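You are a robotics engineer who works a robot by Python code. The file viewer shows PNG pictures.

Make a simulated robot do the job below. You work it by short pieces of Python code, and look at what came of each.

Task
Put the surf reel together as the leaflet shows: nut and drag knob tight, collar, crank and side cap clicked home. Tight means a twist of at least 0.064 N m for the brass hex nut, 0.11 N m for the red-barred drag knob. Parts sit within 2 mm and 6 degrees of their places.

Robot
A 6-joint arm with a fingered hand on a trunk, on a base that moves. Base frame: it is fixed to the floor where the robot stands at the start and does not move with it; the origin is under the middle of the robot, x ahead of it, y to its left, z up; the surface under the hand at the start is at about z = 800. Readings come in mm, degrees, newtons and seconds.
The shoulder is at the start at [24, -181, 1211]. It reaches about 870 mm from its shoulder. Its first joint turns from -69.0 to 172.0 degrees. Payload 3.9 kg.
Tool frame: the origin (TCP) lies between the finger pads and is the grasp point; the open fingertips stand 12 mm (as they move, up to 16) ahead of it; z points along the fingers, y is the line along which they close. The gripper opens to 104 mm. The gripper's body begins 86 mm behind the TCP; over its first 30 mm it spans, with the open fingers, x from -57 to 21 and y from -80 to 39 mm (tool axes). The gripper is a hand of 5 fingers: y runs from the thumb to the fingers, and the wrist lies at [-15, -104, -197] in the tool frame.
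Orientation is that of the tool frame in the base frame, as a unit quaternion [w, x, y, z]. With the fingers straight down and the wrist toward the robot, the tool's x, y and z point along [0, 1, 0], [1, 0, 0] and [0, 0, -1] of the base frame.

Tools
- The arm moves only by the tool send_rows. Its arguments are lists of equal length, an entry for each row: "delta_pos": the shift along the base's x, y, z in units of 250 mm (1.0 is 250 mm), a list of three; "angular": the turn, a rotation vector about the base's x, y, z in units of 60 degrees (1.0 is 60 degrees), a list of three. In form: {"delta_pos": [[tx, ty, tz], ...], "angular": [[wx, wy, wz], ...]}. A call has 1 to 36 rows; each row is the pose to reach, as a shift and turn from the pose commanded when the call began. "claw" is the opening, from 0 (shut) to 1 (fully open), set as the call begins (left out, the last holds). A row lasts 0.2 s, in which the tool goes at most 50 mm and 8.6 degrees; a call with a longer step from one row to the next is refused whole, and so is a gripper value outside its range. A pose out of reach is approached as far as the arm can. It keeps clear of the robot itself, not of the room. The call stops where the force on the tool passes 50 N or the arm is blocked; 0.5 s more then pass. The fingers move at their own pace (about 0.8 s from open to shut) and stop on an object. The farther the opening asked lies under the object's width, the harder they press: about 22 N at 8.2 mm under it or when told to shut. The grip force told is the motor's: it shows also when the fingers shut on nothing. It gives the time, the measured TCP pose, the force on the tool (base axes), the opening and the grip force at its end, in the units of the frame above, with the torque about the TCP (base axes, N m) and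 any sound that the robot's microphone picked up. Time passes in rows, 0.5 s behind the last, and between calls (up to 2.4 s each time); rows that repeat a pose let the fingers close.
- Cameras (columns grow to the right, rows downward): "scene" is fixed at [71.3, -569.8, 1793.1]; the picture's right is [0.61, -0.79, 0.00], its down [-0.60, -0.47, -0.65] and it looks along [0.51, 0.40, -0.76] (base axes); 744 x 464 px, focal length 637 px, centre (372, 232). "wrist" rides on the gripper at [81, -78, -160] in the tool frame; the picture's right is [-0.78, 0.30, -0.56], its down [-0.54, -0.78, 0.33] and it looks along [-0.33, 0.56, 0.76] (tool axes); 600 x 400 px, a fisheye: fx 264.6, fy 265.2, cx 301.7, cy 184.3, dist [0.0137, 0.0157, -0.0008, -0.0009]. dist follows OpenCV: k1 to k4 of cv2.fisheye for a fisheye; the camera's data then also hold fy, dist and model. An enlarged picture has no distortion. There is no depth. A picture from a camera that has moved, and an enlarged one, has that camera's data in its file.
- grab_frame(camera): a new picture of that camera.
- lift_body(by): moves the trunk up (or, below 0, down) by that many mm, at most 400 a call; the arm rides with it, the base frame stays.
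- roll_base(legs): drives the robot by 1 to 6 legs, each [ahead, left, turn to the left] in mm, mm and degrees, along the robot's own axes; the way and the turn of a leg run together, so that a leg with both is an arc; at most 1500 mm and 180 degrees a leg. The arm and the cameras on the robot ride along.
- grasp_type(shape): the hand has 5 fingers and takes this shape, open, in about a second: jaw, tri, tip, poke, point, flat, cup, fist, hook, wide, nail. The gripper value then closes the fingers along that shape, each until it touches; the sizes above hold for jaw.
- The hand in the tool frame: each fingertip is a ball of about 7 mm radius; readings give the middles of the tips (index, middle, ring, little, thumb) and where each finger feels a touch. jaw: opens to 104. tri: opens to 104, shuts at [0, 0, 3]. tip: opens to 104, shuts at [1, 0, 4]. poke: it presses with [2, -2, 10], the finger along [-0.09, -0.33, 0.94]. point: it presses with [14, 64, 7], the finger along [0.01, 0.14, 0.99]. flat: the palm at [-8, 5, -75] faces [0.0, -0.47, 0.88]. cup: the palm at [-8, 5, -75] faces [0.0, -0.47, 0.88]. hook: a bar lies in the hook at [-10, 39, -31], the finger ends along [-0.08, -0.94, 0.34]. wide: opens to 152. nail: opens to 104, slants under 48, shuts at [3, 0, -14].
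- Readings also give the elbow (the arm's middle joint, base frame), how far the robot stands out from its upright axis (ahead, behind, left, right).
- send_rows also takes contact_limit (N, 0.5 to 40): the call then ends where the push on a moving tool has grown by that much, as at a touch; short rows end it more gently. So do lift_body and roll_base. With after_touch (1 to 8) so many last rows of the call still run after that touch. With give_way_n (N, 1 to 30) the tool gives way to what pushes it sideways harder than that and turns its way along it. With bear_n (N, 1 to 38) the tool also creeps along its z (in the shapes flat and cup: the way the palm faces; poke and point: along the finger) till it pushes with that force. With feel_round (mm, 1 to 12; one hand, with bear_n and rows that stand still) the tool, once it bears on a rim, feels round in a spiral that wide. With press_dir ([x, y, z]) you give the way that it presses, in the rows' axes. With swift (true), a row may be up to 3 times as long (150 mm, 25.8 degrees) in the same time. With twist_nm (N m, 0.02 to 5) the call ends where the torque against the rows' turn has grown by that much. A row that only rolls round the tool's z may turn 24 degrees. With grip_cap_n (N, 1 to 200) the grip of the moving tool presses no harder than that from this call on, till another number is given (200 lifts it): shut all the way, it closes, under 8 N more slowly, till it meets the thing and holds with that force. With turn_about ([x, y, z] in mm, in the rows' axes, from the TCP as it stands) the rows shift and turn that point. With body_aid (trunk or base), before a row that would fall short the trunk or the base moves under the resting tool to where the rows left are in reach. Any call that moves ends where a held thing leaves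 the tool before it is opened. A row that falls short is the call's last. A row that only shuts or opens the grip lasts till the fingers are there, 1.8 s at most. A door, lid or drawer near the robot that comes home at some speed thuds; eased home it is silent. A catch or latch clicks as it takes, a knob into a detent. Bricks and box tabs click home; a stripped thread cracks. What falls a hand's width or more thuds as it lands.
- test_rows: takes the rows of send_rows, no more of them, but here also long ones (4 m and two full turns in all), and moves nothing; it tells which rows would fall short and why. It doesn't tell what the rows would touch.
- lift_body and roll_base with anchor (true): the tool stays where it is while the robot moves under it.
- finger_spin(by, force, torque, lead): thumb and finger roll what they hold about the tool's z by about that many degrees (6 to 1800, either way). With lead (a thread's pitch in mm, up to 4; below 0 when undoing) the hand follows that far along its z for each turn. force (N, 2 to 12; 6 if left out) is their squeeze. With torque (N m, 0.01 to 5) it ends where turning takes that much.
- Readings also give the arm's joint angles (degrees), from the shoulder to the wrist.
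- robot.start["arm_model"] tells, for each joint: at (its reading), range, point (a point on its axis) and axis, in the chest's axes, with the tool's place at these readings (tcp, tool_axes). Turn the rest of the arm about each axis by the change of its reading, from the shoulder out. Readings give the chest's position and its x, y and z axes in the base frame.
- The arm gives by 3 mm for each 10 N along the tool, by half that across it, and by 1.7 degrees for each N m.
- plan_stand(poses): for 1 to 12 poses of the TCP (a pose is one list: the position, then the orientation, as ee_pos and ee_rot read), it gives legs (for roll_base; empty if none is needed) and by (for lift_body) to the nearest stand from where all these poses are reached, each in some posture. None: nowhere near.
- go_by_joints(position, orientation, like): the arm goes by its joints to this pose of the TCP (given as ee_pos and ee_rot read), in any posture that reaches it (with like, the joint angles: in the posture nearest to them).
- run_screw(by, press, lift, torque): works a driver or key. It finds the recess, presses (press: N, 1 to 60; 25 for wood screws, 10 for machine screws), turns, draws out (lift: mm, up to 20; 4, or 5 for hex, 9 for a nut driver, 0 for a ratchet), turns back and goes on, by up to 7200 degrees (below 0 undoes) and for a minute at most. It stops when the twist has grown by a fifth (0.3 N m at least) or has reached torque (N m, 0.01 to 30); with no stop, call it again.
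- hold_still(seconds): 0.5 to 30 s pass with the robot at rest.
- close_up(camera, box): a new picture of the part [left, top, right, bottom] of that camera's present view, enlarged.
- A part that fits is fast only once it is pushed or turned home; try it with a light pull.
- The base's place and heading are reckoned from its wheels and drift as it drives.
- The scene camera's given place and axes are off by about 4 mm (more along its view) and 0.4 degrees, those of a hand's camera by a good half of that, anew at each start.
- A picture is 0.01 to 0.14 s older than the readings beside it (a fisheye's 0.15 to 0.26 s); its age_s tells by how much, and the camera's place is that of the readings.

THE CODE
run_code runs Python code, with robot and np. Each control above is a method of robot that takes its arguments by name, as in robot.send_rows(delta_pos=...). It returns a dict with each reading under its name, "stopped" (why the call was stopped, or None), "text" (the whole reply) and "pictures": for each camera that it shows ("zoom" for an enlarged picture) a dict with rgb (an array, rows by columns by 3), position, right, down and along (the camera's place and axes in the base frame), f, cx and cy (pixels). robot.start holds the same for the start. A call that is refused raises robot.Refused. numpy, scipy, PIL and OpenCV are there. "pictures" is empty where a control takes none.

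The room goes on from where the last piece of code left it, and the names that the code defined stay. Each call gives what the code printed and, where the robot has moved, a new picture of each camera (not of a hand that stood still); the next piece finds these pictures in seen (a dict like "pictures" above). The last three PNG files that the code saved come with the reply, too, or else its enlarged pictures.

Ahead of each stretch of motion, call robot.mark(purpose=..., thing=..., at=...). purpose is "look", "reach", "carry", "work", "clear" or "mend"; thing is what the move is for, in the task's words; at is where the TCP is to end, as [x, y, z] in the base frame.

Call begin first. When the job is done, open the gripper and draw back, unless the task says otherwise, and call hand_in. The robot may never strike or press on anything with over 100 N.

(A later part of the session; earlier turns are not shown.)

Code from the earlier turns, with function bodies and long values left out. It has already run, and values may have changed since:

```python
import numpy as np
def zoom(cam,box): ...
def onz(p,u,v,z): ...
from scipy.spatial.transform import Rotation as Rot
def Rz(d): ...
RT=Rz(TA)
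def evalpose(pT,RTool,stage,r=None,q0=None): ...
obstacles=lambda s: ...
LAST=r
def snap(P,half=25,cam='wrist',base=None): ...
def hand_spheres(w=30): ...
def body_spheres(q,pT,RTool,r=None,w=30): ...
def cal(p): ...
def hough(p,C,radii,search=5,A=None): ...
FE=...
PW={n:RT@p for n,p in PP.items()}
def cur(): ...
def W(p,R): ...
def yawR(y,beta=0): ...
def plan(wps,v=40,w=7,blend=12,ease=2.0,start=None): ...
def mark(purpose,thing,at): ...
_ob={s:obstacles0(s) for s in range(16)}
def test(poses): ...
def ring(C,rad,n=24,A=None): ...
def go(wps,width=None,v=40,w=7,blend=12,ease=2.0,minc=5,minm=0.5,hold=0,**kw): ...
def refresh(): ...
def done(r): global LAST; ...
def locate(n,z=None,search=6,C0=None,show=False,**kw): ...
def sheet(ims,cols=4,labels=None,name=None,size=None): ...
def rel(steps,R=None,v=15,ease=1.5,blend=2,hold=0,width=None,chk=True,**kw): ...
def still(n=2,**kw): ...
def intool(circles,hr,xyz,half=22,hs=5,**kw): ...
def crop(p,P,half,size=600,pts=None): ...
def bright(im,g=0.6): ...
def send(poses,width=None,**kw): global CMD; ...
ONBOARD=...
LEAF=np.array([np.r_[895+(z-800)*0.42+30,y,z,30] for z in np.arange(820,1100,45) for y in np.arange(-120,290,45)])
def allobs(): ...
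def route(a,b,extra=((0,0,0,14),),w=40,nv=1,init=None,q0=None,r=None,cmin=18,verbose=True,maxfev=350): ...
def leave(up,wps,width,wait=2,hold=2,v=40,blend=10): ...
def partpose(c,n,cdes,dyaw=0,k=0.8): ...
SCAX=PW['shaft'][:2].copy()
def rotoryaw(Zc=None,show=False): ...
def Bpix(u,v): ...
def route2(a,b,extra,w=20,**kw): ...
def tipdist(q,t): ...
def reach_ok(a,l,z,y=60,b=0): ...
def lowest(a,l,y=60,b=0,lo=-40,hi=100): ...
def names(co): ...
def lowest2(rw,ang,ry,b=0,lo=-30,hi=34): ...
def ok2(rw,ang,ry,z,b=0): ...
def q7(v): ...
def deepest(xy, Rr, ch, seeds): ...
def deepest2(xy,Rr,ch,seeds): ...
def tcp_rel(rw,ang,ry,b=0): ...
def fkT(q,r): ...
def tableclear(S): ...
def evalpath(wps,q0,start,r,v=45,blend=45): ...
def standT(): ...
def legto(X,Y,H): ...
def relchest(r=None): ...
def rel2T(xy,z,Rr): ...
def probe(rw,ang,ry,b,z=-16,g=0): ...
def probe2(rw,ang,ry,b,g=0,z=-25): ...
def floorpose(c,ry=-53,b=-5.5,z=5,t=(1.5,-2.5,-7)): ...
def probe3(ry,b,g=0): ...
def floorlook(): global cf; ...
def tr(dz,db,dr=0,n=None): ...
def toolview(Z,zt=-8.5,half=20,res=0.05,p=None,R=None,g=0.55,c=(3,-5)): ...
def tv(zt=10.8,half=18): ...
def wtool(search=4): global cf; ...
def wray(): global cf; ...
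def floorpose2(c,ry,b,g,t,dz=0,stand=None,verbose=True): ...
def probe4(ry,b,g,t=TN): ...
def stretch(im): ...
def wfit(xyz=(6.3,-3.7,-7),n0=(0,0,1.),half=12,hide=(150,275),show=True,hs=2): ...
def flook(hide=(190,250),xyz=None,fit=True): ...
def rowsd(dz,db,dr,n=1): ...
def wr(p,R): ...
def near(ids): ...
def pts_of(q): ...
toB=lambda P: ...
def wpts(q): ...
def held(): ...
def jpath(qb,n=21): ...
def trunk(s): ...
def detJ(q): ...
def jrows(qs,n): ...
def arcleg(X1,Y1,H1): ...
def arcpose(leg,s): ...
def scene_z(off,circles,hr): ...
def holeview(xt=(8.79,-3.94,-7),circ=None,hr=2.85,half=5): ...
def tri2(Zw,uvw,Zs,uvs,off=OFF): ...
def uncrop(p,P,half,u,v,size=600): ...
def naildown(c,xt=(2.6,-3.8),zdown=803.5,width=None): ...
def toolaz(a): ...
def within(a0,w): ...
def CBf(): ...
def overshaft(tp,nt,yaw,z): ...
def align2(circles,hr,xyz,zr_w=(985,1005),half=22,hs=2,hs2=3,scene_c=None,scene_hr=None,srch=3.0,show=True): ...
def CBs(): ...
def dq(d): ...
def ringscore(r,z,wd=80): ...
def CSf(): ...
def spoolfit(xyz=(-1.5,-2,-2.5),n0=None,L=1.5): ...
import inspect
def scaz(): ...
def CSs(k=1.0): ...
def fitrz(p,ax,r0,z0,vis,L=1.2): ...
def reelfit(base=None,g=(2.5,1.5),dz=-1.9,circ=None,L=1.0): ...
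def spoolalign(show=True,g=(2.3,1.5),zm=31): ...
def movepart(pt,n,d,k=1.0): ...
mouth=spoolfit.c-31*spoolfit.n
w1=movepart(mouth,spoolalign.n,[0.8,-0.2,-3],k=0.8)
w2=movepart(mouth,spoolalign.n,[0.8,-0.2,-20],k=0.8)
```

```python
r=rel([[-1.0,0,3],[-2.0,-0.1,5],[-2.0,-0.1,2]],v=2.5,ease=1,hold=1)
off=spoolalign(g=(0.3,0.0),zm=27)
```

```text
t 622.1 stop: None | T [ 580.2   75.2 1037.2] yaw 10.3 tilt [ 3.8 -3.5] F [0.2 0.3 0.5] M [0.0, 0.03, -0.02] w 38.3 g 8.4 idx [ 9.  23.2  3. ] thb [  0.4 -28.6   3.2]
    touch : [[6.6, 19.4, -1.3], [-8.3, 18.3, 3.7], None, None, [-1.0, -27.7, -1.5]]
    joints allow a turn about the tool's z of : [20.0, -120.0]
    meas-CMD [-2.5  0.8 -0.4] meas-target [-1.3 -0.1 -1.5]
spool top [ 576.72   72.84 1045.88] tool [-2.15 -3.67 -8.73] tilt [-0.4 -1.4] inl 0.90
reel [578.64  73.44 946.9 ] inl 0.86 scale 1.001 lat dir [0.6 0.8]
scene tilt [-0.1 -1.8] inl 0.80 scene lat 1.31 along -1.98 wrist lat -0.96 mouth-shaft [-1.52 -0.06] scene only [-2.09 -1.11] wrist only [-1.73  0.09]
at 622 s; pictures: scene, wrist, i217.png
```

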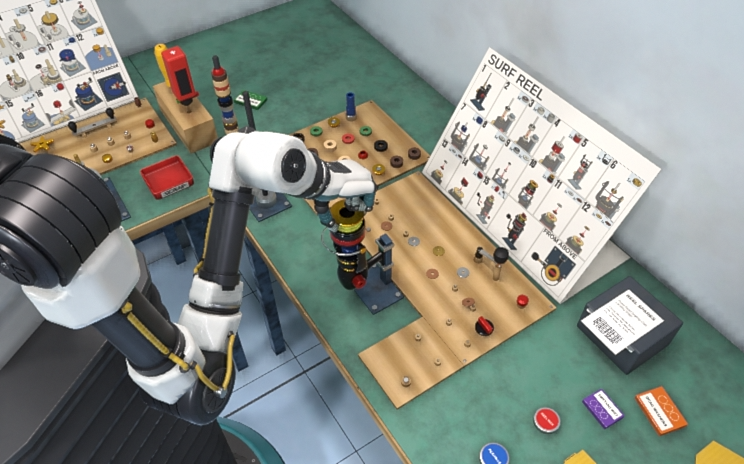

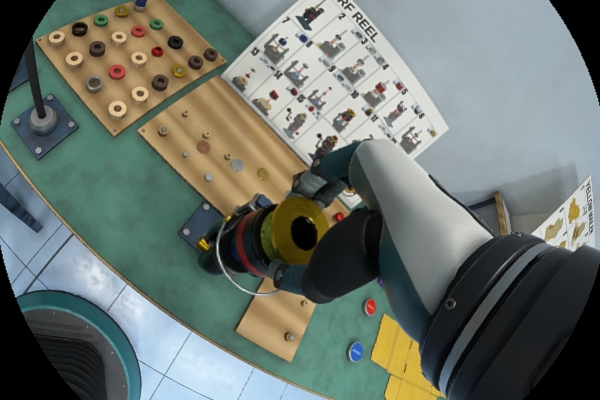

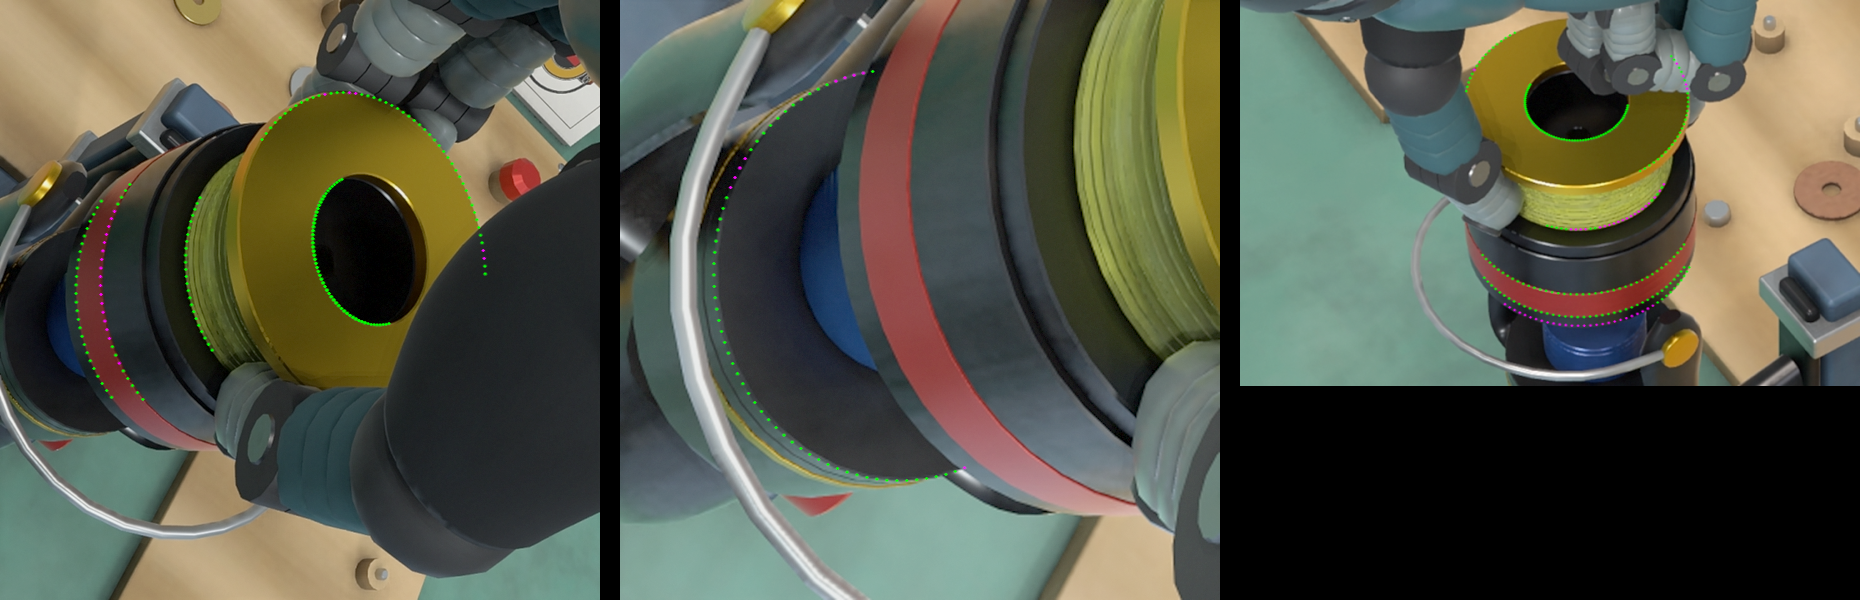

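```python
r=rel([[0.6,0,-0.5],[0.7,0,-9]],v=1.0,ease=1,blend=0.3,hold=1,contact_limit=3)
off=spoolalign(g=(0.3,0.0),zm=27)
```

```text
t 624.7 stop: None | T [ 580.9   76.  1028.1] yaw 10.3 tilt [ 3.8 -3.7] F [ 1.8 -0.2 -1.2] M [-0.04, -0.03, 0.01] w 38.3 g 7.7 idx [ 8.9 22.6  4.4] thb [  0.4 -28.6   3.2]
    touch : [[8.0, 20.9, -0.7], [-7.6, 20.0, 3.7], None, None, [-1.0, -26.2, -3.5]]
    joints allow a turn about the tool's z of : [10.0, -120.0]
    meas-CMD [-2.5  1.5 -0.5] meas-target [-0.3  0.9 -0.1]
spool top [ 577.41   73.83 1037.49] tool [-2.24 -3.43 -8.9 ] tilt [-0.8 -0.2] inl 0.88
reel [577.93  73.3  946.9 ] inl 0.90 scale 0.999 lat dir [0.61 0.79]
scene tilt [-0.5 -1.1] inl 0.82 scene lat 0.26 along -1.23 wrist lat 0.40 mouth-shaft [-0.01  0.51] scene only [-0.81 -0.96] wrist only [-0.15  0.61]
at 625 s; pictures: scene, wrist, i218.png
```

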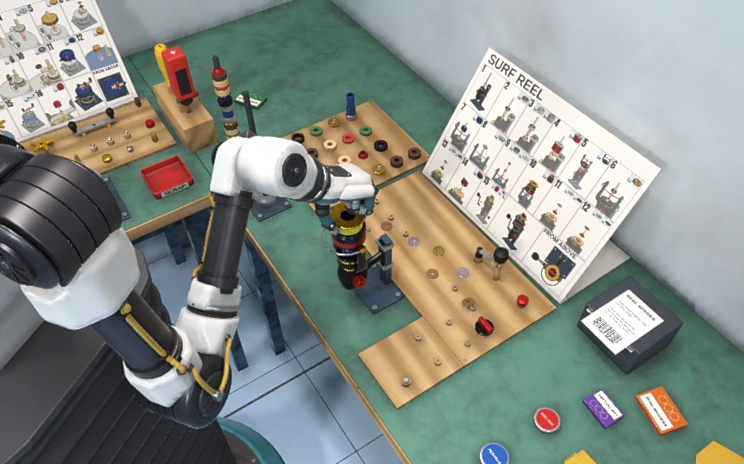

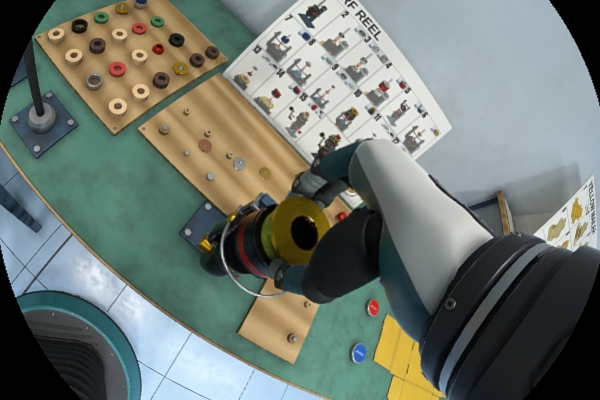

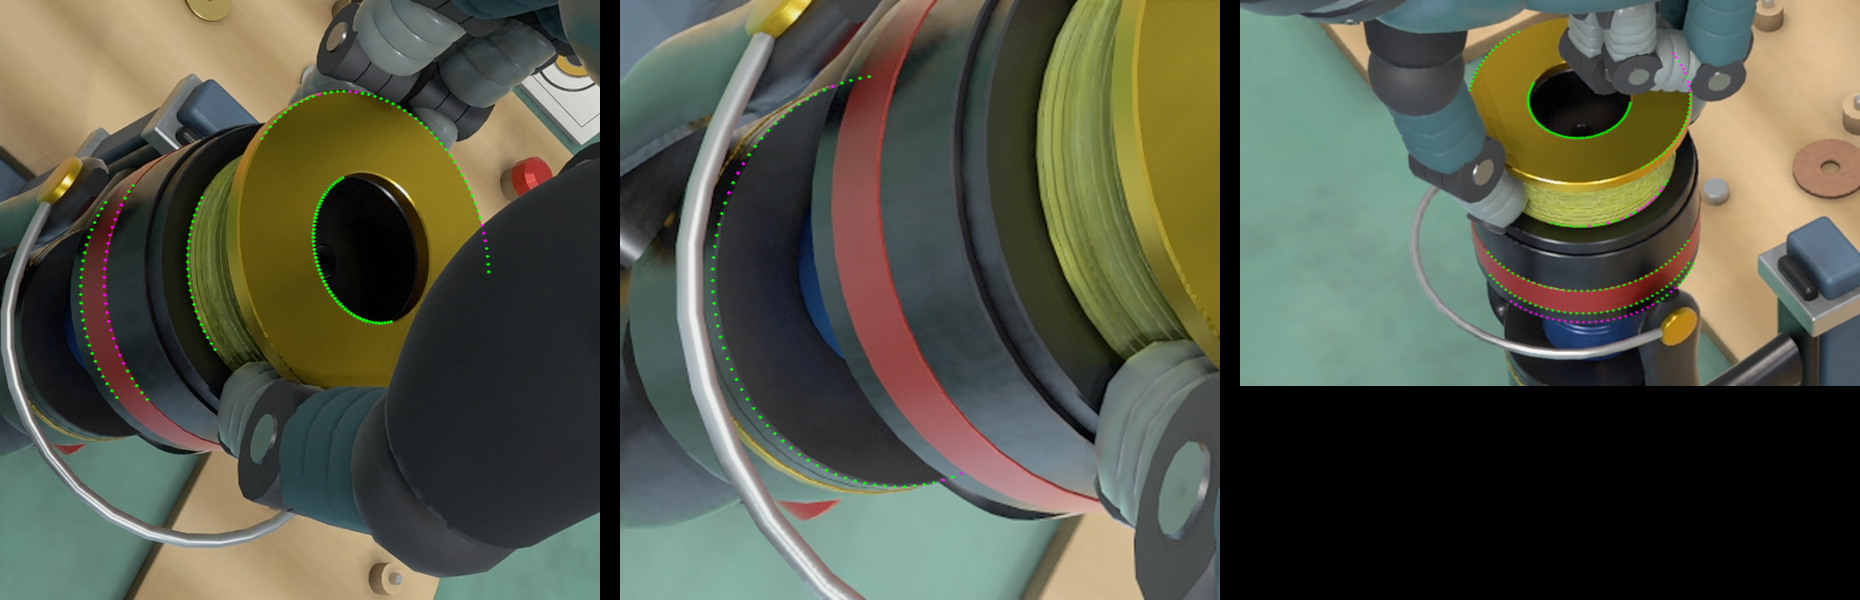

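```python
p,R=cur();mark('carry','spool',p-[0,0,30])
r=rel([[0,-0.3,-33]],v=3,ease=1,hold=1,contact_limit=3.5)
off=spoolalign(g=(0.3,0.0),zm=27)
print(rotoryaw())
```

```text
t 627.8 stop: stopped in row 13: the force on the tool changed by as much as was asked; the commanded pose now lies on the row's line, as far along as the tool got | T [ 583.6   75.5 1000.6] yaw 10.3 tilt [ 3.8 -3.7] F [ 0.5 -0.3  0.3] M [0.04, -0.01, -0.01] w 37.5 g 8.4 idx [ 8.9 22.6  4.4] thb [  1.  -29.4   2.7]
    touch : [[8.1, 20.0, -1.8], [-6.8, 18.8, 2.9], None, None, [0.4, -26.6, -1.9]]
    joints allow a turn about the tool's z of : [10.0, -120.0]
    stopped in row 13 : the force on the tool changed by as much as was asked; the commanded pose now lies on the row's line, as far along as the tool got
spool top [ 578.27   73.15 1009.39] tool [-2.03 -3.7  -8.94] tilt [-0.7 -1.9] inl 0.89
reel [579.11  72.26 946.9 ] inl 0.62 scale 1.044 lat dir [0.61 0.79]
scene tilt [-0.7 -1.8] inl 0.79 scene lat -0.34 along -0.39 wrist lat 1.10 mouth-shaft [0.81 0.77] scene only [ 0.11 -0.5 ] wrist only [-0.53  1.8 ]
rotor yaw from first setting 2.7 (px 1049)
2.666497595985433
at 628 s; pictures: scene, wrist, i219.png
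```

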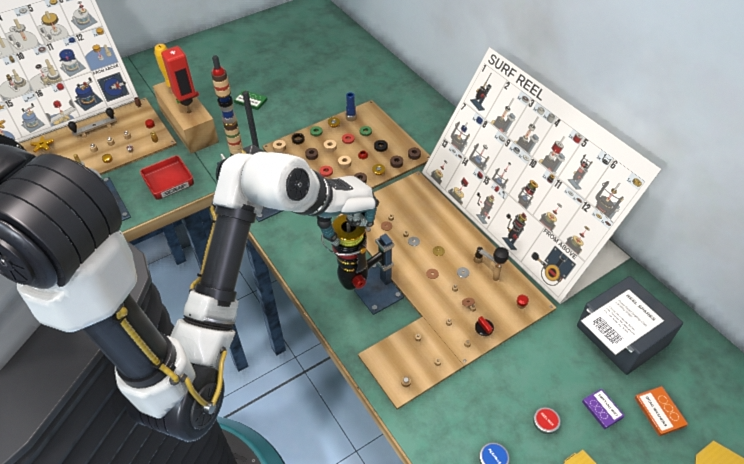

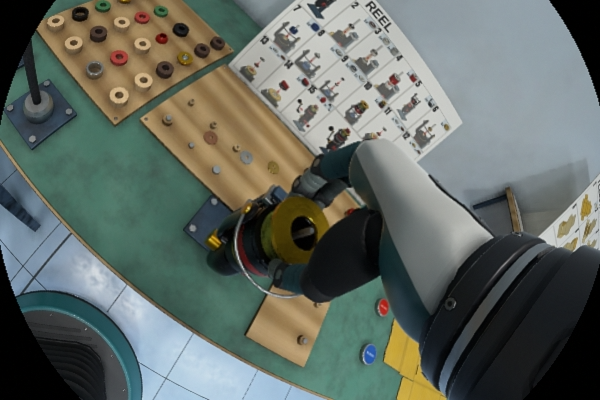

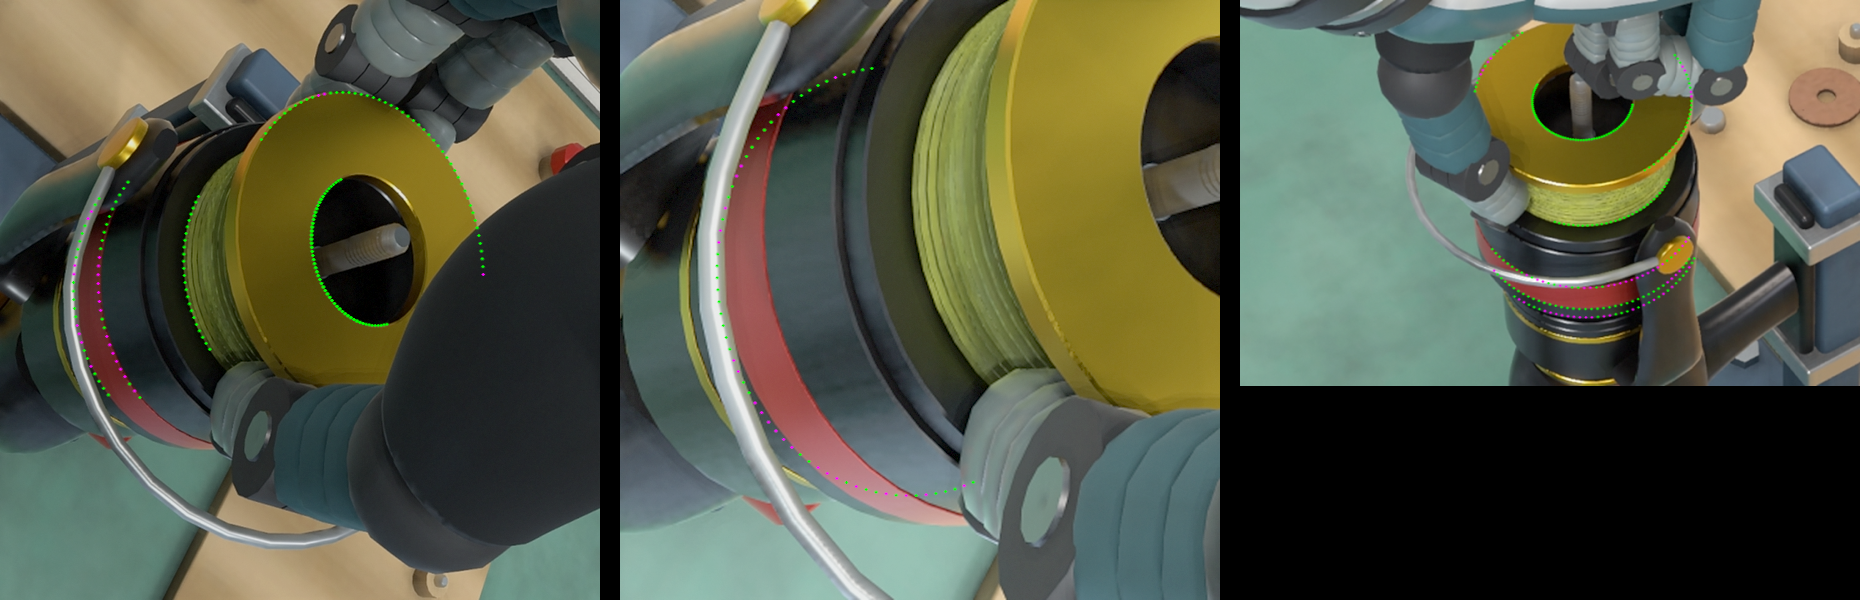

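```python
Zpre=snap(np.r_[SCAX,1005],35,'scene')
p,R=cur();mark('clear','spool',p+[0,0,45])
r=rel([[-1.0,0,4]],v=4,ease=0.5,width=55)
r=rel([[0,0,42]],v=18,ease=1.5,width=68)
Zpost=snap(np.r_[SCAX,1005],35,'scene')
sheet([bright(crop(z,np.r_[SCAX,1005],36,800),0.7) for z in (Zpre,Zpost)],2)
```

```text
t 628.6 stop: None | T [ 581.3   75.9 1004. ] yaw 10.3 tilt [ 3.9 -3.7] F [0.1 0.6 0.8] M [0.05, -0.01, 0.01] w 51.9 g 0.0 idx [ 8.8 32.9  3.9] thb [ -0.7 -36.8   2.6]
    joints allow a turn about the tool's z of : [10.0, -120.0]
    meas-CMD [-1.3  0.4 -0.6] meas-target [ 0.1  0.6 -0.5]
t 629.8 stop: None | T [ 582.9   74.1 1046.6] yaw 10.4 tilt [ 3.9 -3.6] F [-0.3  1.1  1.1] M [-0.03, 0.01, 0.02] w 66.7 g 0.0 idx [ 9.6 41.   3.9] thb [  0.2 -42.1   2.9]
    joints allow a turn about the tool's z of : [70.0, -120.0]
    meas-CMD [ 0.3 -1.4  0. ] meas-target [ 1.7 -1.8  0.6]
at 630 s; pictures: scene, wrist, i220.png
```

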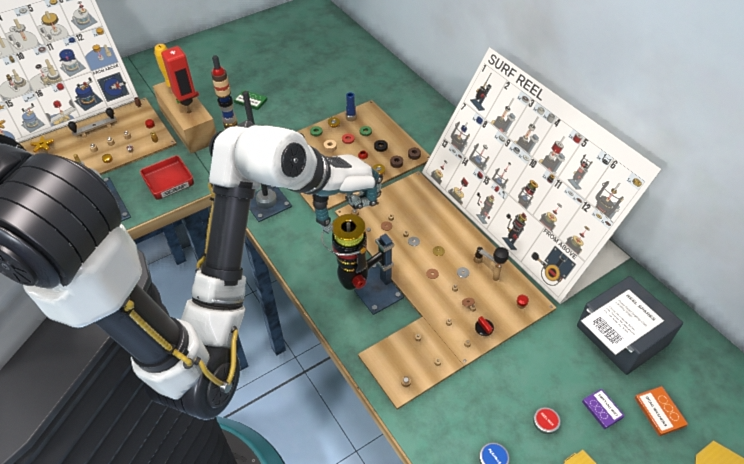

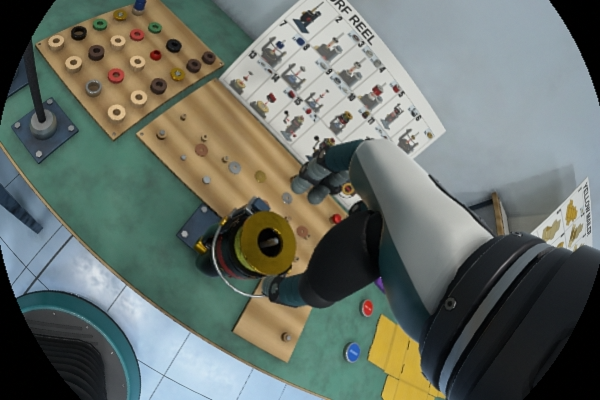

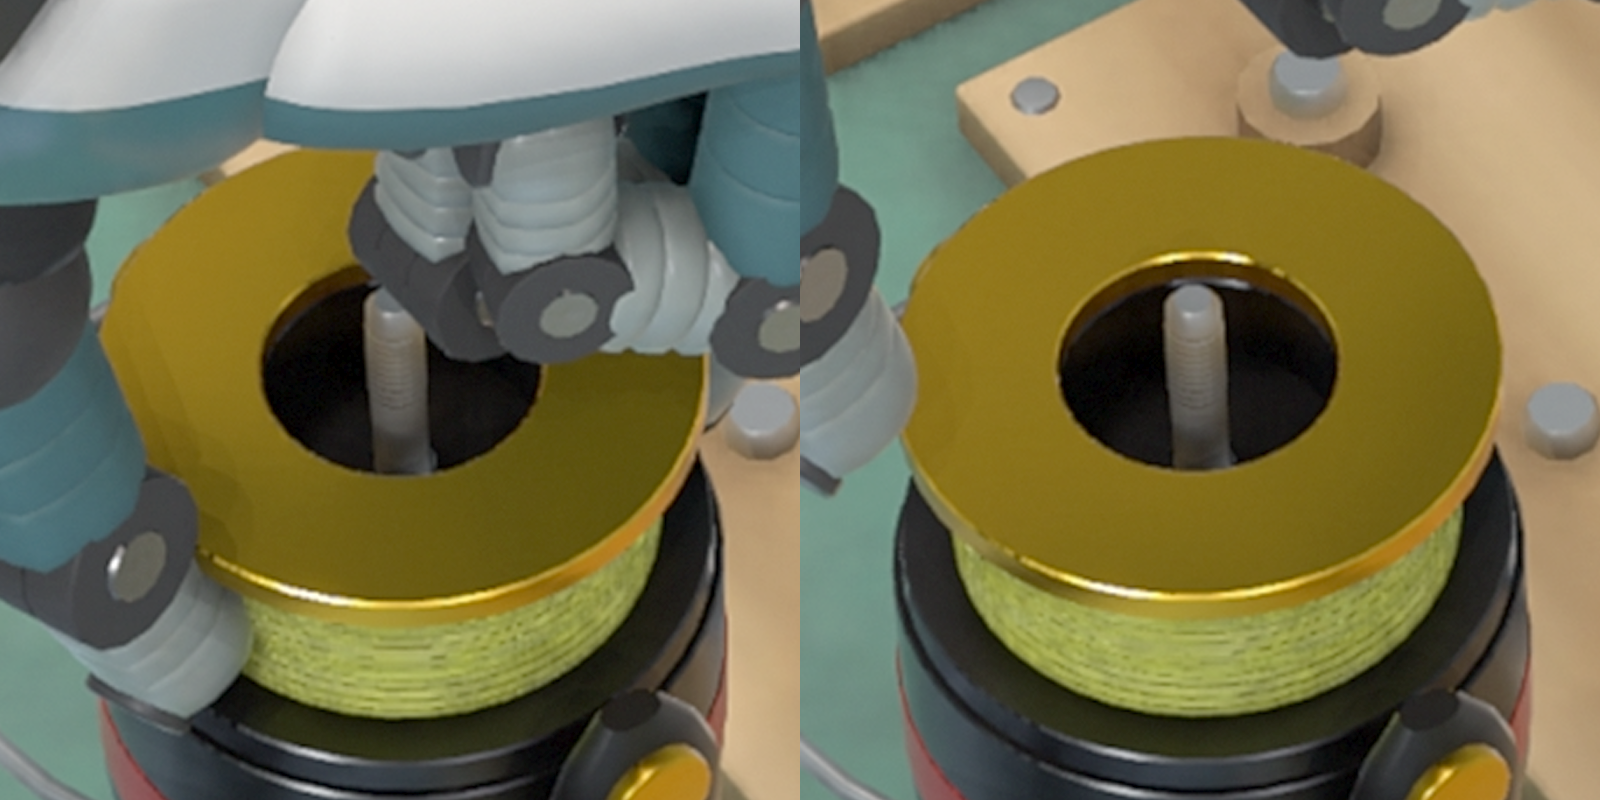

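```python
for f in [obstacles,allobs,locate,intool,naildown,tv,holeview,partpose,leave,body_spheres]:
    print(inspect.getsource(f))
print(ONBOARD); print(type(LEAF), getattr(LEAF,'keys',lambda:None)())
```

```text
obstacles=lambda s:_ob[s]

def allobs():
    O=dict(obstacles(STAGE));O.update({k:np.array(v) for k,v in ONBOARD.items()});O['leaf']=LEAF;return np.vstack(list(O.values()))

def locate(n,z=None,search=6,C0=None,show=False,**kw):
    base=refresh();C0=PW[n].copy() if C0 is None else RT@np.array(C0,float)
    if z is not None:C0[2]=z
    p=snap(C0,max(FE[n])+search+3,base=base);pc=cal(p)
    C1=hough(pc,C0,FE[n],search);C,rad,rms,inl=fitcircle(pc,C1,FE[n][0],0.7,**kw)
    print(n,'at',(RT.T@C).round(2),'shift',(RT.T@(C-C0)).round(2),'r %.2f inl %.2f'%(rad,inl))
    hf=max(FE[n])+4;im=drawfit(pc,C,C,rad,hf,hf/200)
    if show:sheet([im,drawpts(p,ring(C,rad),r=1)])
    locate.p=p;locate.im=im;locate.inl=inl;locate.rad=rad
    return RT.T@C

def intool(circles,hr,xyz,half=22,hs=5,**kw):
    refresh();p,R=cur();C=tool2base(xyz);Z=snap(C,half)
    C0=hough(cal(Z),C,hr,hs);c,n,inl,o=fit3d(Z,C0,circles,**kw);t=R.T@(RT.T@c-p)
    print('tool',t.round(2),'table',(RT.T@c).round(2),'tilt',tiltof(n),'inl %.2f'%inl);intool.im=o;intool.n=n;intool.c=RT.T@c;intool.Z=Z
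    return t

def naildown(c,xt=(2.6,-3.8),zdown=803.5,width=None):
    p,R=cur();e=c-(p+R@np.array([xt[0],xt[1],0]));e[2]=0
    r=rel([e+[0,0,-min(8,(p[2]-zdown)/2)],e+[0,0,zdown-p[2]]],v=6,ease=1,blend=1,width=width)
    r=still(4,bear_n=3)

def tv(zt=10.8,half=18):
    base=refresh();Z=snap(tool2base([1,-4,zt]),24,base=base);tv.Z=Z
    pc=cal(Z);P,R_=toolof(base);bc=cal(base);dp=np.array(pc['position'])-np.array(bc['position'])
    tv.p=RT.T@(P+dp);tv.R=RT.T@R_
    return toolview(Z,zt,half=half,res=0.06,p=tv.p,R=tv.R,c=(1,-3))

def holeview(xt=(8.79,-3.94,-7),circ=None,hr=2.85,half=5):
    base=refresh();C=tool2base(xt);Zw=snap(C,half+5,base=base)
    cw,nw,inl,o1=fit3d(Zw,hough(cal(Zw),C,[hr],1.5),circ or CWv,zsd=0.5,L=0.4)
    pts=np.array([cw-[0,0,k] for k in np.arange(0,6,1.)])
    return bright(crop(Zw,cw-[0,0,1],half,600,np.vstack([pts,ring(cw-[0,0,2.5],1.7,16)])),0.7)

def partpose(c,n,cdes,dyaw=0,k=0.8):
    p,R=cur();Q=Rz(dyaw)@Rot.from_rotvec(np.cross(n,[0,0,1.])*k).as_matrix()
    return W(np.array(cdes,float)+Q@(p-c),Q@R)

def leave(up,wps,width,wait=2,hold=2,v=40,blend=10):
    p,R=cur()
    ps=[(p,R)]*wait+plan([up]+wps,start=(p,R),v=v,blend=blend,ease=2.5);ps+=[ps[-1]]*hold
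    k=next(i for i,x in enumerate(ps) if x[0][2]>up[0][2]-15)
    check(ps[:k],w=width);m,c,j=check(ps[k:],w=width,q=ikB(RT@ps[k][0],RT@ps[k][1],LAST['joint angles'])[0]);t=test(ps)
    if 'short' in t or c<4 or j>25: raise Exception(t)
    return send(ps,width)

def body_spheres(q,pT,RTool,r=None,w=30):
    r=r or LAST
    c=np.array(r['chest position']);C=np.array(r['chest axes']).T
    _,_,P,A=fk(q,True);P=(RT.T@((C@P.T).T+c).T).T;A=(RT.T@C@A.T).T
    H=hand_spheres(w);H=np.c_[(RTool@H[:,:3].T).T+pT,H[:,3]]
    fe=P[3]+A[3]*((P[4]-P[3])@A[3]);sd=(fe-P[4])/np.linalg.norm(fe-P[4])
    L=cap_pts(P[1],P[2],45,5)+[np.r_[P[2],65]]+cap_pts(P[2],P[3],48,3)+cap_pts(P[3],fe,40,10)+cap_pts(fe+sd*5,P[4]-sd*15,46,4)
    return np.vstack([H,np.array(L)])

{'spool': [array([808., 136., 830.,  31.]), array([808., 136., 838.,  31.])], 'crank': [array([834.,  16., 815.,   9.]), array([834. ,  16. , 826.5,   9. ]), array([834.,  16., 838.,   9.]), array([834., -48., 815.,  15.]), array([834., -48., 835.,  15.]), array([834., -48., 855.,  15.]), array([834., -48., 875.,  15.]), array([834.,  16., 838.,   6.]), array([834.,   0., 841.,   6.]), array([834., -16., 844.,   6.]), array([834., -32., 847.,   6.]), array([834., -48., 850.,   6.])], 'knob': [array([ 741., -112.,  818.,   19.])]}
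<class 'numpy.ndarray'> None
at 630 s; pictures: none, as the robot has not moved
```

```python
z1=zoom('scene',[545,130,645,230]);z2=zoom('scene',[510,190,620,300]);z3=zoom('scene',[425,150,545,260])
sheet([z1['rgb'],z2['rgb'],z3['rgb']],3)
```

```text
at 630 s; pictures: i221.png
```

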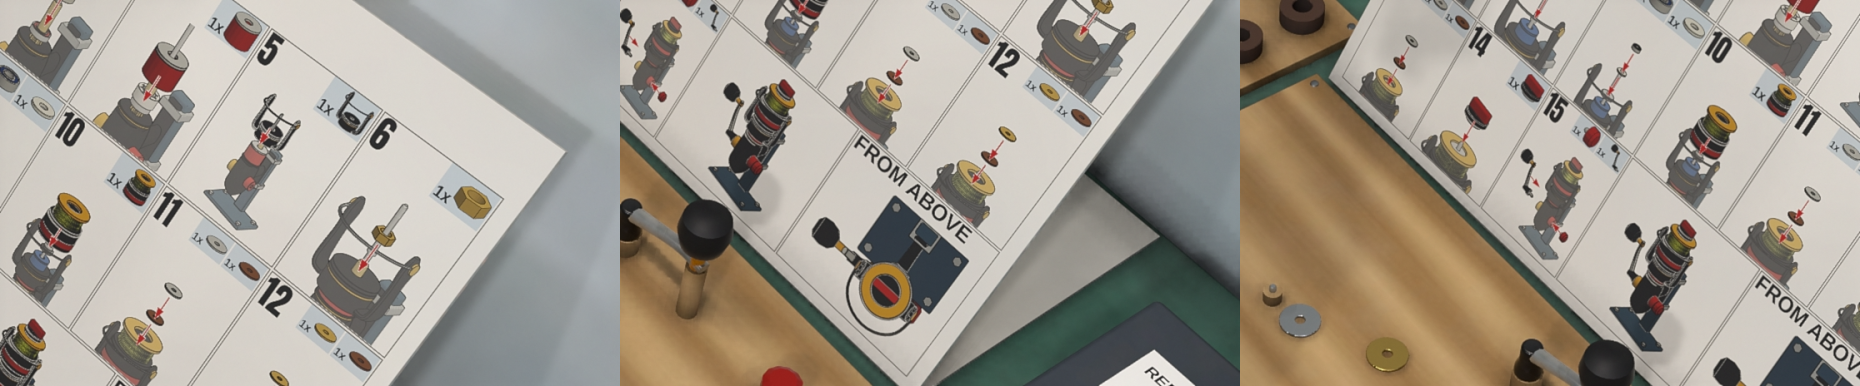

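```python
print(_ob.keys() if hasattr(_ob,'keys') else len(_ob));print({k:len(v) for k,v in _ob[10].items()} if 10 in (_ob.keys() if hasattr(_ob,'keys') else range(len(_ob))) else None)
print(np.round(_ob[10].get('spool',[[0]]),0)[:40])
print({k:(RT.T@v).round(1) for k,v in PW.items()});print(FE)
STAGE=10;ONBOARD.pop('spool',None)
WS={'w1':(732,186.5),'w2':(755.5,123),'w3':(782,76),'w4':(739.5,38),'w5':(790.5,8.5),'w6':(754,-52)}
def clr2(p,R,q,w=34):
    S=body_spheres(q,p,R,w=w);O=allobs();return (np.linalg.norm(S[:,None,:3]-O[None,:,:3],axis=2)-S[:,None,3]-O[None,:,3]).min()
for n,xy in WS.items():
    s=''
    for y in range(-60,121,15):
        R_=yawR(y);p_=np.r_[np.array(xy)+[-2,1],801]-R_@[2.3,-3.8,0]
        m,c,q,cc=evalpose(p_,R_,10)
        if m>0: s+=' %d:(%.0f,%.0f)'%(y,m,clr2(p_,R_,q))
    print(n,s)
```

```text
dict_keys([0, 1, 2, 3, 4, 5, 6, 7, 8, 9, 10, 11, 12, 13, 14, 15])
{'shaft': 14, 'body': 10, 'post': 18, 'rod': 25, 'rotor': 30, 'spool': 3}
[[ 583.   74.  975.   31.]
 [ 583.   74.  988.   31.]
 [ 583.   74. 1002.   31.]]
{'shaft': array([ 582.9,   74.2, 1018.3]), 'bear': array([695.6, 250.8, 820. ]), 'sleeve': array([692.9, 181.2, 817. ]), 'pin': array([697.6, 199.4, 810. ]), 'clutch': array([696.8, 144.7, 816.9]), 'w1': array([732. , 186.5, 808. ]), 'w2': array([755.5, 123. , 808. ]), 'w4': array([739.5,  37.9, 807.6]), 'nut': array([702. ,  93.9, 814.3]), 'w3': array([782.3,  76.3, 807.8]), 'w5': array([790.5,   8.5, 807.9]), 'w6': array([752.4, -51.1, 813.8]), 'collar': array([578.7, -73.9, 833.7]), 'blue': array([701.5, -25.6, 819.6]), 'gear': array([697.4, -65.4, 820.5]), 'cap': array([ 832.6, -106.6,  825.1]), 'rotor': array([840.4, 232.2, 831.2]), 'spool': array([807. , 136.8, 859.5]), 'hub': array([832.7,  17.4, 841.8]), 'white': array([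 691.3, -107.1,  808.1]), 'bb': array([ 642., -107.,  813.]), 'knob': array([ 738., -111.,  832.])}
{'bear': (9.4, 6.7), 'sleeve': (5.5, 7), 'clutch': (7.7, 12.5), 'w1': (12, 3.1), 'w2': (12, 3.1), 'w3': (12, 3.1), 'w4': (12, 3.1), 'w5': (12, 3.1), 'spool': (12.7, 27.5), 'blue': (4.7, 13.4), 'collar': (17.7, 5.5), 'white': (7.95, 2.85), 'rotor': (23.25, 5.4), 'nut': (5.25, 8.2), 'gear': (3.0, 10.2), 'bb': (5.8, 3.9)}
w1  -45:(13,53) -30:(12,55) -15:(12,44) 0:(13,23) 15:(15,9) 30:(18,-7) 45:(22,-23) 60:(25,-30) 75:(29,-15)
w2  -45:(18,17) -30:(17,3) -15:(18,-13) 0:(20,-30) 15:(22,-41) 30:(25,-59) 45:(29,-41) 60:(33,-15) 75:(25,14)
w3  -45:(23,-20) -30:(23,-37) -15:(24,-48) 0:(26,-61) 15:(28,-50) 30:(32,-25) 45:(35,4) 60:(28,20)
w4  -60:(21,-35) -45:(21,-40) -30:(22,-48) -15:(25,-62) 0:(27,-56) 15:(31,-41) 30:(34,-15) 45:(37,-4) 60:(39,19) 75:(42,40)
w5  -60:(9,-41) -45:(28,-61) -30:(28,-51) -15:(29,-38) 0:(32,-21) 15:(35,-12) 30:(38,-15) 45:(41,-10)
w6  -60:(29,-41) -45:(30,-31) -30:(32,-16) -15:(35,-5) 0:(36,12) 15:(39,17) 30:(44,13) 45:(47,4) 60:(45,-1)
at 630 s; pictures: none, as the robot has not moved
```

```python
print(np.round(hand_spheres(34),0))
def clr3(p,R,q,w=34,skip=()):
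    S=body_spheres(q,p,R,w=w);O=dict(obstacles(STAGE));O.update({k:np.array(v) for k,v in ONBOARD.items()});O['leaf']=LEAF;out={}
    for k,o in O.items():
        if k in skip: continue
        o=np.array(o);D=np.linalg.norm(S[:,None,:3]-o[None,:,:3],axis=2)-S[:,None,3]-o[None,:,3];i=np.unravel_index(D.argmin(),D.shape);out[k]=(D.min(),i[0])
    return sorted(out.items(),key=lambda kv:kv[1][0])
for n,ys in (('w2',(-60,-55,-50,-45,-40,70,75,80,85)),('w3',(45,50,55,60,65,70,75)),('w4',(55,60,65,70,75,80)),('w5',(10,15,20,30,40,45,50,55,60)),('w6',(0,10,20,30,40,50))):
    for y in ys:
        R_=yawR(y);p_=np.r_[np.array(WS[n])+[-2,1],801]-R_@[2.3,-3.8,0]
        m,c,q,cc=evalpose(p_,R_,10)
        print(n,y,'m %.0f'%m,[(k,round(v[0]),int(v[1])) for k,v in clr3(p_,R_,q)[:2]] if m>-50 else None,q.round(0) if m>-50 else '')
```

```text
[[ -15. -104. -197.   42.]
 [ -15.  -89. -176.   42.]
 [ -15.  -73. -156.   42.]
 [ -15.  -58. -135.   42.]
 [  81.  -78. -160.   16.]
 [  46.  -74. -155.   16.]
 [  10.  -70. -150.   16.]
 [  85.  -85. -170.   25.]
 [ -38.  -35. -110.   21.]
 [ -38.  -17.  -98.   21.]
 [ -38.    2.  -87.   21.]
 [ -38.   20.  -75.   21.]
 [   2.  -35. -110.   21.]
 [   2.  -17.  -98.   21.]
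 [   2.    2.  -87.   21.]
 [   2.   20.  -75.   21.]
 [ -36.   -7.  -58.    9.]
 [ -23.   -5.  -52.    9.]
 [ -10.   -3.  -47.    9.]
 [ -43.   22.  -42.   10.]
 [ -26.   24.  -37.   10.]
 [ -10.   26.  -32.   10.]
 [   0.  -45.  -90.   14.]
 [   0.  -40.  -65.   14.]
 [   0.  -35.  -40.   14.]
 [   3.   35.  -65.   10.]
 [   2.   37.  -48.   10.]
 [   2.   39.  -30.   10.]]
w2 -60 m -99 None 
w2 -55 m 16 [('rotor', 30, 41), ('post', 30, 9)] [ 44.   4.   0.  18. -38. -65. 105.]
w2 -50 m 19 [('rotor', 22, 41), ('post', 28, 8)] [ 39.   4.   0.  26. -38. -65.  99.]
w2 -45 m 18 [('rotor', 17, 41), ('spool', 25, 41)] [ 36.   4.   0.  31. -37. -64.  93.]
w2 -40 m 18 [('rotor', 12, 41), ('spool', 21, 41)] [ 34.   4.   0.  36. -36. -62.  88.]
w2 70 m 35 [('spool', 3, 40), ('post', 14, 4)] [ 37.  21.   0.  38.  52. -58. -66.]
w2 75 m 25 [('spool', 14, 7), ('post', 14, 4)] [ 43.  21.   0.  27.  54. -59. -76.]
w2 80 m -99 None 
w2 85 m -99 None 
w3 45 m 35 [('spool', 4, 41), ('rotor', 13, 41)] [ 29.  23.   0.  47.  42. -47. -36.]
w3 50 m 37 [('spool', 12, 41), ('post', 16, 7)] [ 32.  24.   0.  44.  46. -49. -45.]
w3 55 m 37 [('post', 17, 7), ('spool', 21, 41)] [ 35.  25.   0.  39.  50. -51. -53.]
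w3 60 m 28 [('post', 20, 7), ('spool', 31, 40)] [ 40.  25.   0.  30.  54. -52. -64.]
w3 65 m -99 None 
w3 70 m -99 None 
w3 75 m -99 None 
w4 55 m 39 [('spool', 12, 7), ('rotor', 12, 7)] [ 17.  29.   0.  62.  53. -53. -43.]
w4 60 m 39 [('rotor', 19, 7), ('spool', 21, 7)] [ 19.  30.   0.  59.  56. -56. -51.]
w4 65 m 40 [('rotor', 27, 7), ('spool', 31, 7)] [ 22.  30.   0.  56.  59. -59. -58.]
w4 70 m 41 [('crank', 36, 19), ('rotor', 37, 7)] [ 25.  30.   0.  52.  61. -61. -65.]
w4 75 m 42 [('crank', 40, 19), ('rotor', 46, 7)] [ 28.  30.   0.  46.  63. -64. -72.]
w4 80 m 38 [('crank', 44, 19), ('post', 51, 15)] [ 32.  30.   0.  40.  63. -67. -80.]
w5 10 m 33 [('crank', -13, 27), ('rotor', -5, 43)] [ 20.  24.   0.  54.  13. -41.  16.]
w5 15 m 35 [('crank', -12, 27), ('rotor', 3, 43)] [ 20.  25.   0.  55.  19. -41.   8.]
w5 20 m 36 [('crank', -9, 27), ('rotor', 13, 43)] [ 21.  26.   0.  54.  25. -41.  -1.]
w5 30 m 38 [('crank', -15, 19), ('post', 25, 7)] [ 23.  28.   0.  52.  37. -43. -18.]
w5 40 m 41 [('crank', -8, 19), ('post', 35, 7)] [ 26.  29.   0.  47.  48. -46. -36.]
w5 45 m 41 [('crank', -10, 20), ('post', 42, 7)] [ 29.  30.   0.  43.  53. -48. -45.]
w5 50 m 35 [('crank', -12, 20), ('post', 49, 7)] [ 33.  30.   0.  37.  57. -50. -55.]
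w5 55 m 23 [('crank', -13, 20), ('leaf', 56, 19)] [ 40.  31.   0.  25.  60. -51. -67.]
w5 60 m -99 None 
w6 0 m 36 [('rotor', 12, 47), ('crank', 15, 27)] [  7.  29.   0.  67.   9. -44.  34.]
w6 10 m 38 [('crank', 15, 27), ('knob', 21, 16)] [  7.  31.   0.  68.  20. -42.  19.]
w6 20 m 41 [('crank', 18, 27), ('knob', 23, 24)] [  7.  33.   0.  67.  32. -41.   3.]
w6 30 m 44 [('crank', 13, 11), ('knob', 18, 24)] [  8.  35.   0.  65.  44. -42. -14.]
w6 40 m 46 [('crank', 6, 11), ('knob', 14, 24)] [ 11.  37.   0.  62.  56. -45. -31.]
w6 50 m 47 [('crank', 1, 11), ('knob', 10, 24)] [ 16.  38.   0.  56.  65. -50. -49.]
at 630 s; pictures: none, as the robot has not moved
```

```python
def hoverpose(xy,yaw,z=832,xt=(2.3,-3.8),off=(-3,0)):
    R_=yawR(yaw);return W(np.r_[np.array(xy)+off,z]-R_@[xt[0],xt[1],0],R_)
h=hoverpose(WS['w1'],-12,off=(-4,-1))
mark('reach','brown washer',h[0]-[0,0,31])
done(robot.grasp_type(shape='nail'))
p,R=cur()
wps=route(W(p,R),h,extra=((0,0,0,10),),w=36,nv=1,cmin=18)
r=go(wps,width=36,v=38,w=7,blend=30,ease=2.5,hold=1)
c=locate('w1',z=808.8,search=8,show=True)
```

```text
t 630.7 stop: None | T [ 583.    73.9 1046.6] yaw 10.4 tilt [ 3.9 -3.6] F [-0.1 -0.7 -0.3] M [0.03, 0.05, 0.03] w 101.9 g 0.1 idx [ 1.  57.4  3.6] thb [  0.2 -58.7   1.5]
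route [[607.0, 108.0, 1081.0, 5.0]] len 439 pen 1 margin 8 clear 11 q2max 8
check: rows 13 margin 10 clearance 29 ('spool', 3) step 11 q [ 25.   1.   0.  58. -30. -59.  57.]
t 634.2 stop: None | T [730.2 183.6 832.8] yaw -12.0 tilt [-0.4 -0.1] F [ 0.7 -1.2  0.4] M [-0.06, -0.04, 0.0] w 36.5 g 0.1 idx [  2.2  25.  -14.3] thb [  0.8 -26.2 -14.6]
    joints allow a turn about the tool's z of : [50.0, -110.0]
    meas-CMD [-0.6 -0.4  0.8] meas-target [-1.   1.2  0.8]
w1 at [728.15 185.56 808.8 ] shift [-3.85 -0.89  0.  ] r 12.04 inl 0.78
at 634 s; pictures: scene, wrist, i222.png
```

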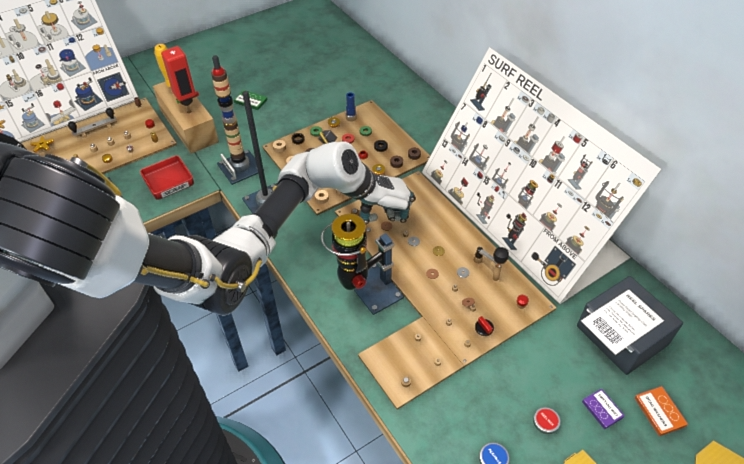

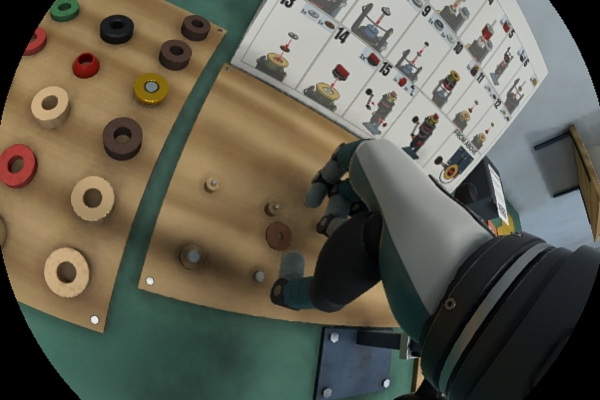

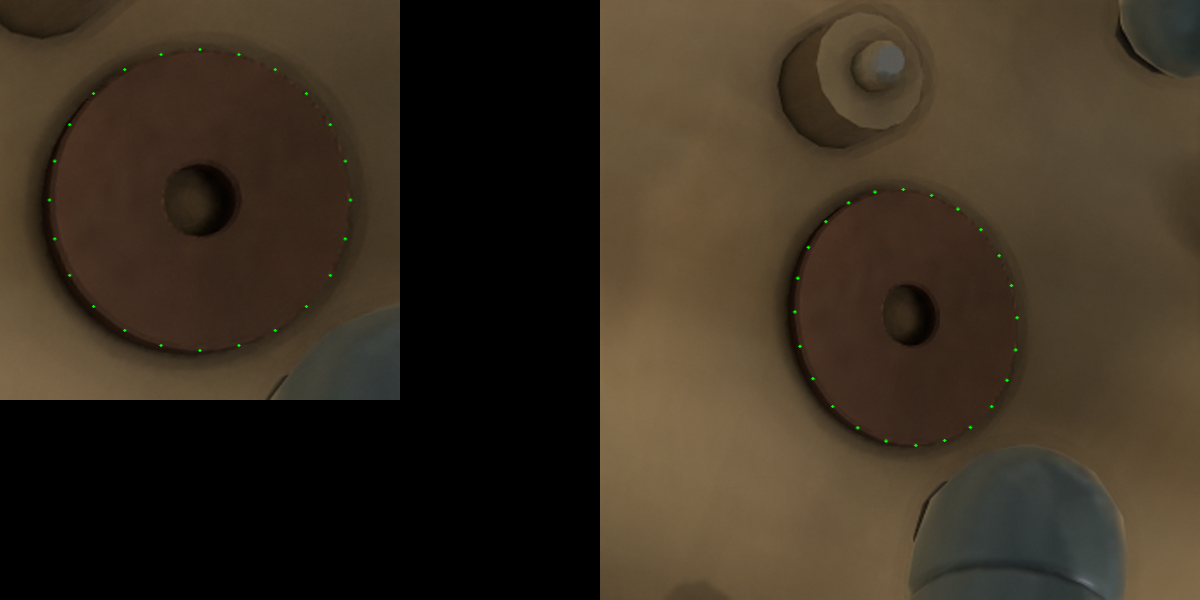

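```python
def pegat(base,guess,show=None):
    Z=snap(RT@np.r_[guess,813],16,base=base);pc=cal(Z);return Z,pc
base=refresh();bc=cal(base)
g=RT.T@onz(bc,275,207,818);print(g)
Z,pc=pegat(base,g[:2])
C=hough(pc,RT@np.r_[g[:2],817],[5.5],3);print(RT.T@C)
pts=np.vstack([ring(C,5.5,30),ring(C-[0,0,9.5],5.5,30)])
sheet([bright(crop(Z,C-[0,0,4],16,600,pts),0.6)],1)
p,R=cur();print('peg in tool rel washer',R.T@(RT.T@C-c))
print(LAST['fingertips'])
```

```text
[746.77045023 198.9529433  818.        ]
[746.47045023 198.3529433  817.        ]
peg in tool rel washer [16.31083086 15.20730573 -8.31143561]
[[2.2, 25.0, -14.3], [-8.8, -4.0, -47.4], [-25.0, -7.0, -54.5], [-35.9, -8.2, -61.9], [0.8, -26.2, -14.6]]
at 634 s; pictures: i223.png
```

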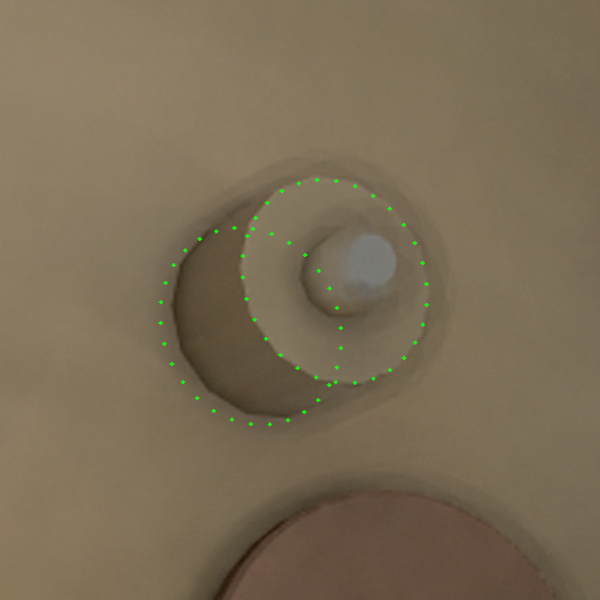

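```python
def naildown2(c,dyaw=0,xt=(2.3,-3.8),zdown=803.0,width=None,pre=(0,0)):
    p,R=cur();R2=Rz(dyaw)@R;t=c-R2@np.array([xt[0],xt[1],0])+[pre[0],pre[1],0]
    ps=plan([W(np.r_[t[:2],max(p[2]-12,zdown+8)],R2),W(np.r_[t[:2],zdown],R2)],7,4,2,1.2)
    tt=test(ps)
    if 'short' in tt: raise Exception(tt)
    send(ps,width);still(4,bear_n=3)
CW12=lambda:[(12,0,lambda th:~within(toolaz(-90),35)(th)&~within(toolaz(90),25)(th)),(3.1,0)]
naildown2(c,-7)
t=intool(CW12(),[12,3.1],(2.3,-3.8,-8),half=20,hs=4,zsd=0.5,L=0.6)
sheet([bright(intool.im,0.6),bright(tv(-7.5,24),0.6)],2)
```

```text
t 636.1 stop: None | T [730.7 178.1 802.2] yaw -18.8 tilt [-0.5 -0.2] F [0.1 0.1 1.3] M [0.01, 0.03, -0.03] w 36.5 g 0.0 idx [  2.2  25.  -14.3] thb [  0.8 -26.2 -14.6]
    touch : [None, None, None, None, [1.9, -37.6, -10.3]]
    joints allow a turn about the tool's z of : [30.0, -100.0]
    meas-CMD [-2.  -3.6  0.3] meas-target [-0.3 -4.  -0.8]
t 637.1 stop: None | T [730.8 177.7 802. ] yaw -18.9 tilt [-0.6 -0.1] F [-0.   0.1  3.2] M [0.11, 0.12, 0.03] w 36.2 g 0.1 idx [  2.2  25.  -14.3] thb [  1.6 -25.9 -14.3]
    mean force : [-0.51, -0.23, 2.51]
    touch : [None, None, None, None, [3.6, -36.6, -10.6]]
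    joints allow a turn about the tool's z of : [30.0, -100.0]
tool [ 6.26 -6.04 -8.  ] table [727.41 187.48 809.97] tilt [2.6 2.1] inl 0.61
at 637 s; pictures: scene, wrist, i224.png
```

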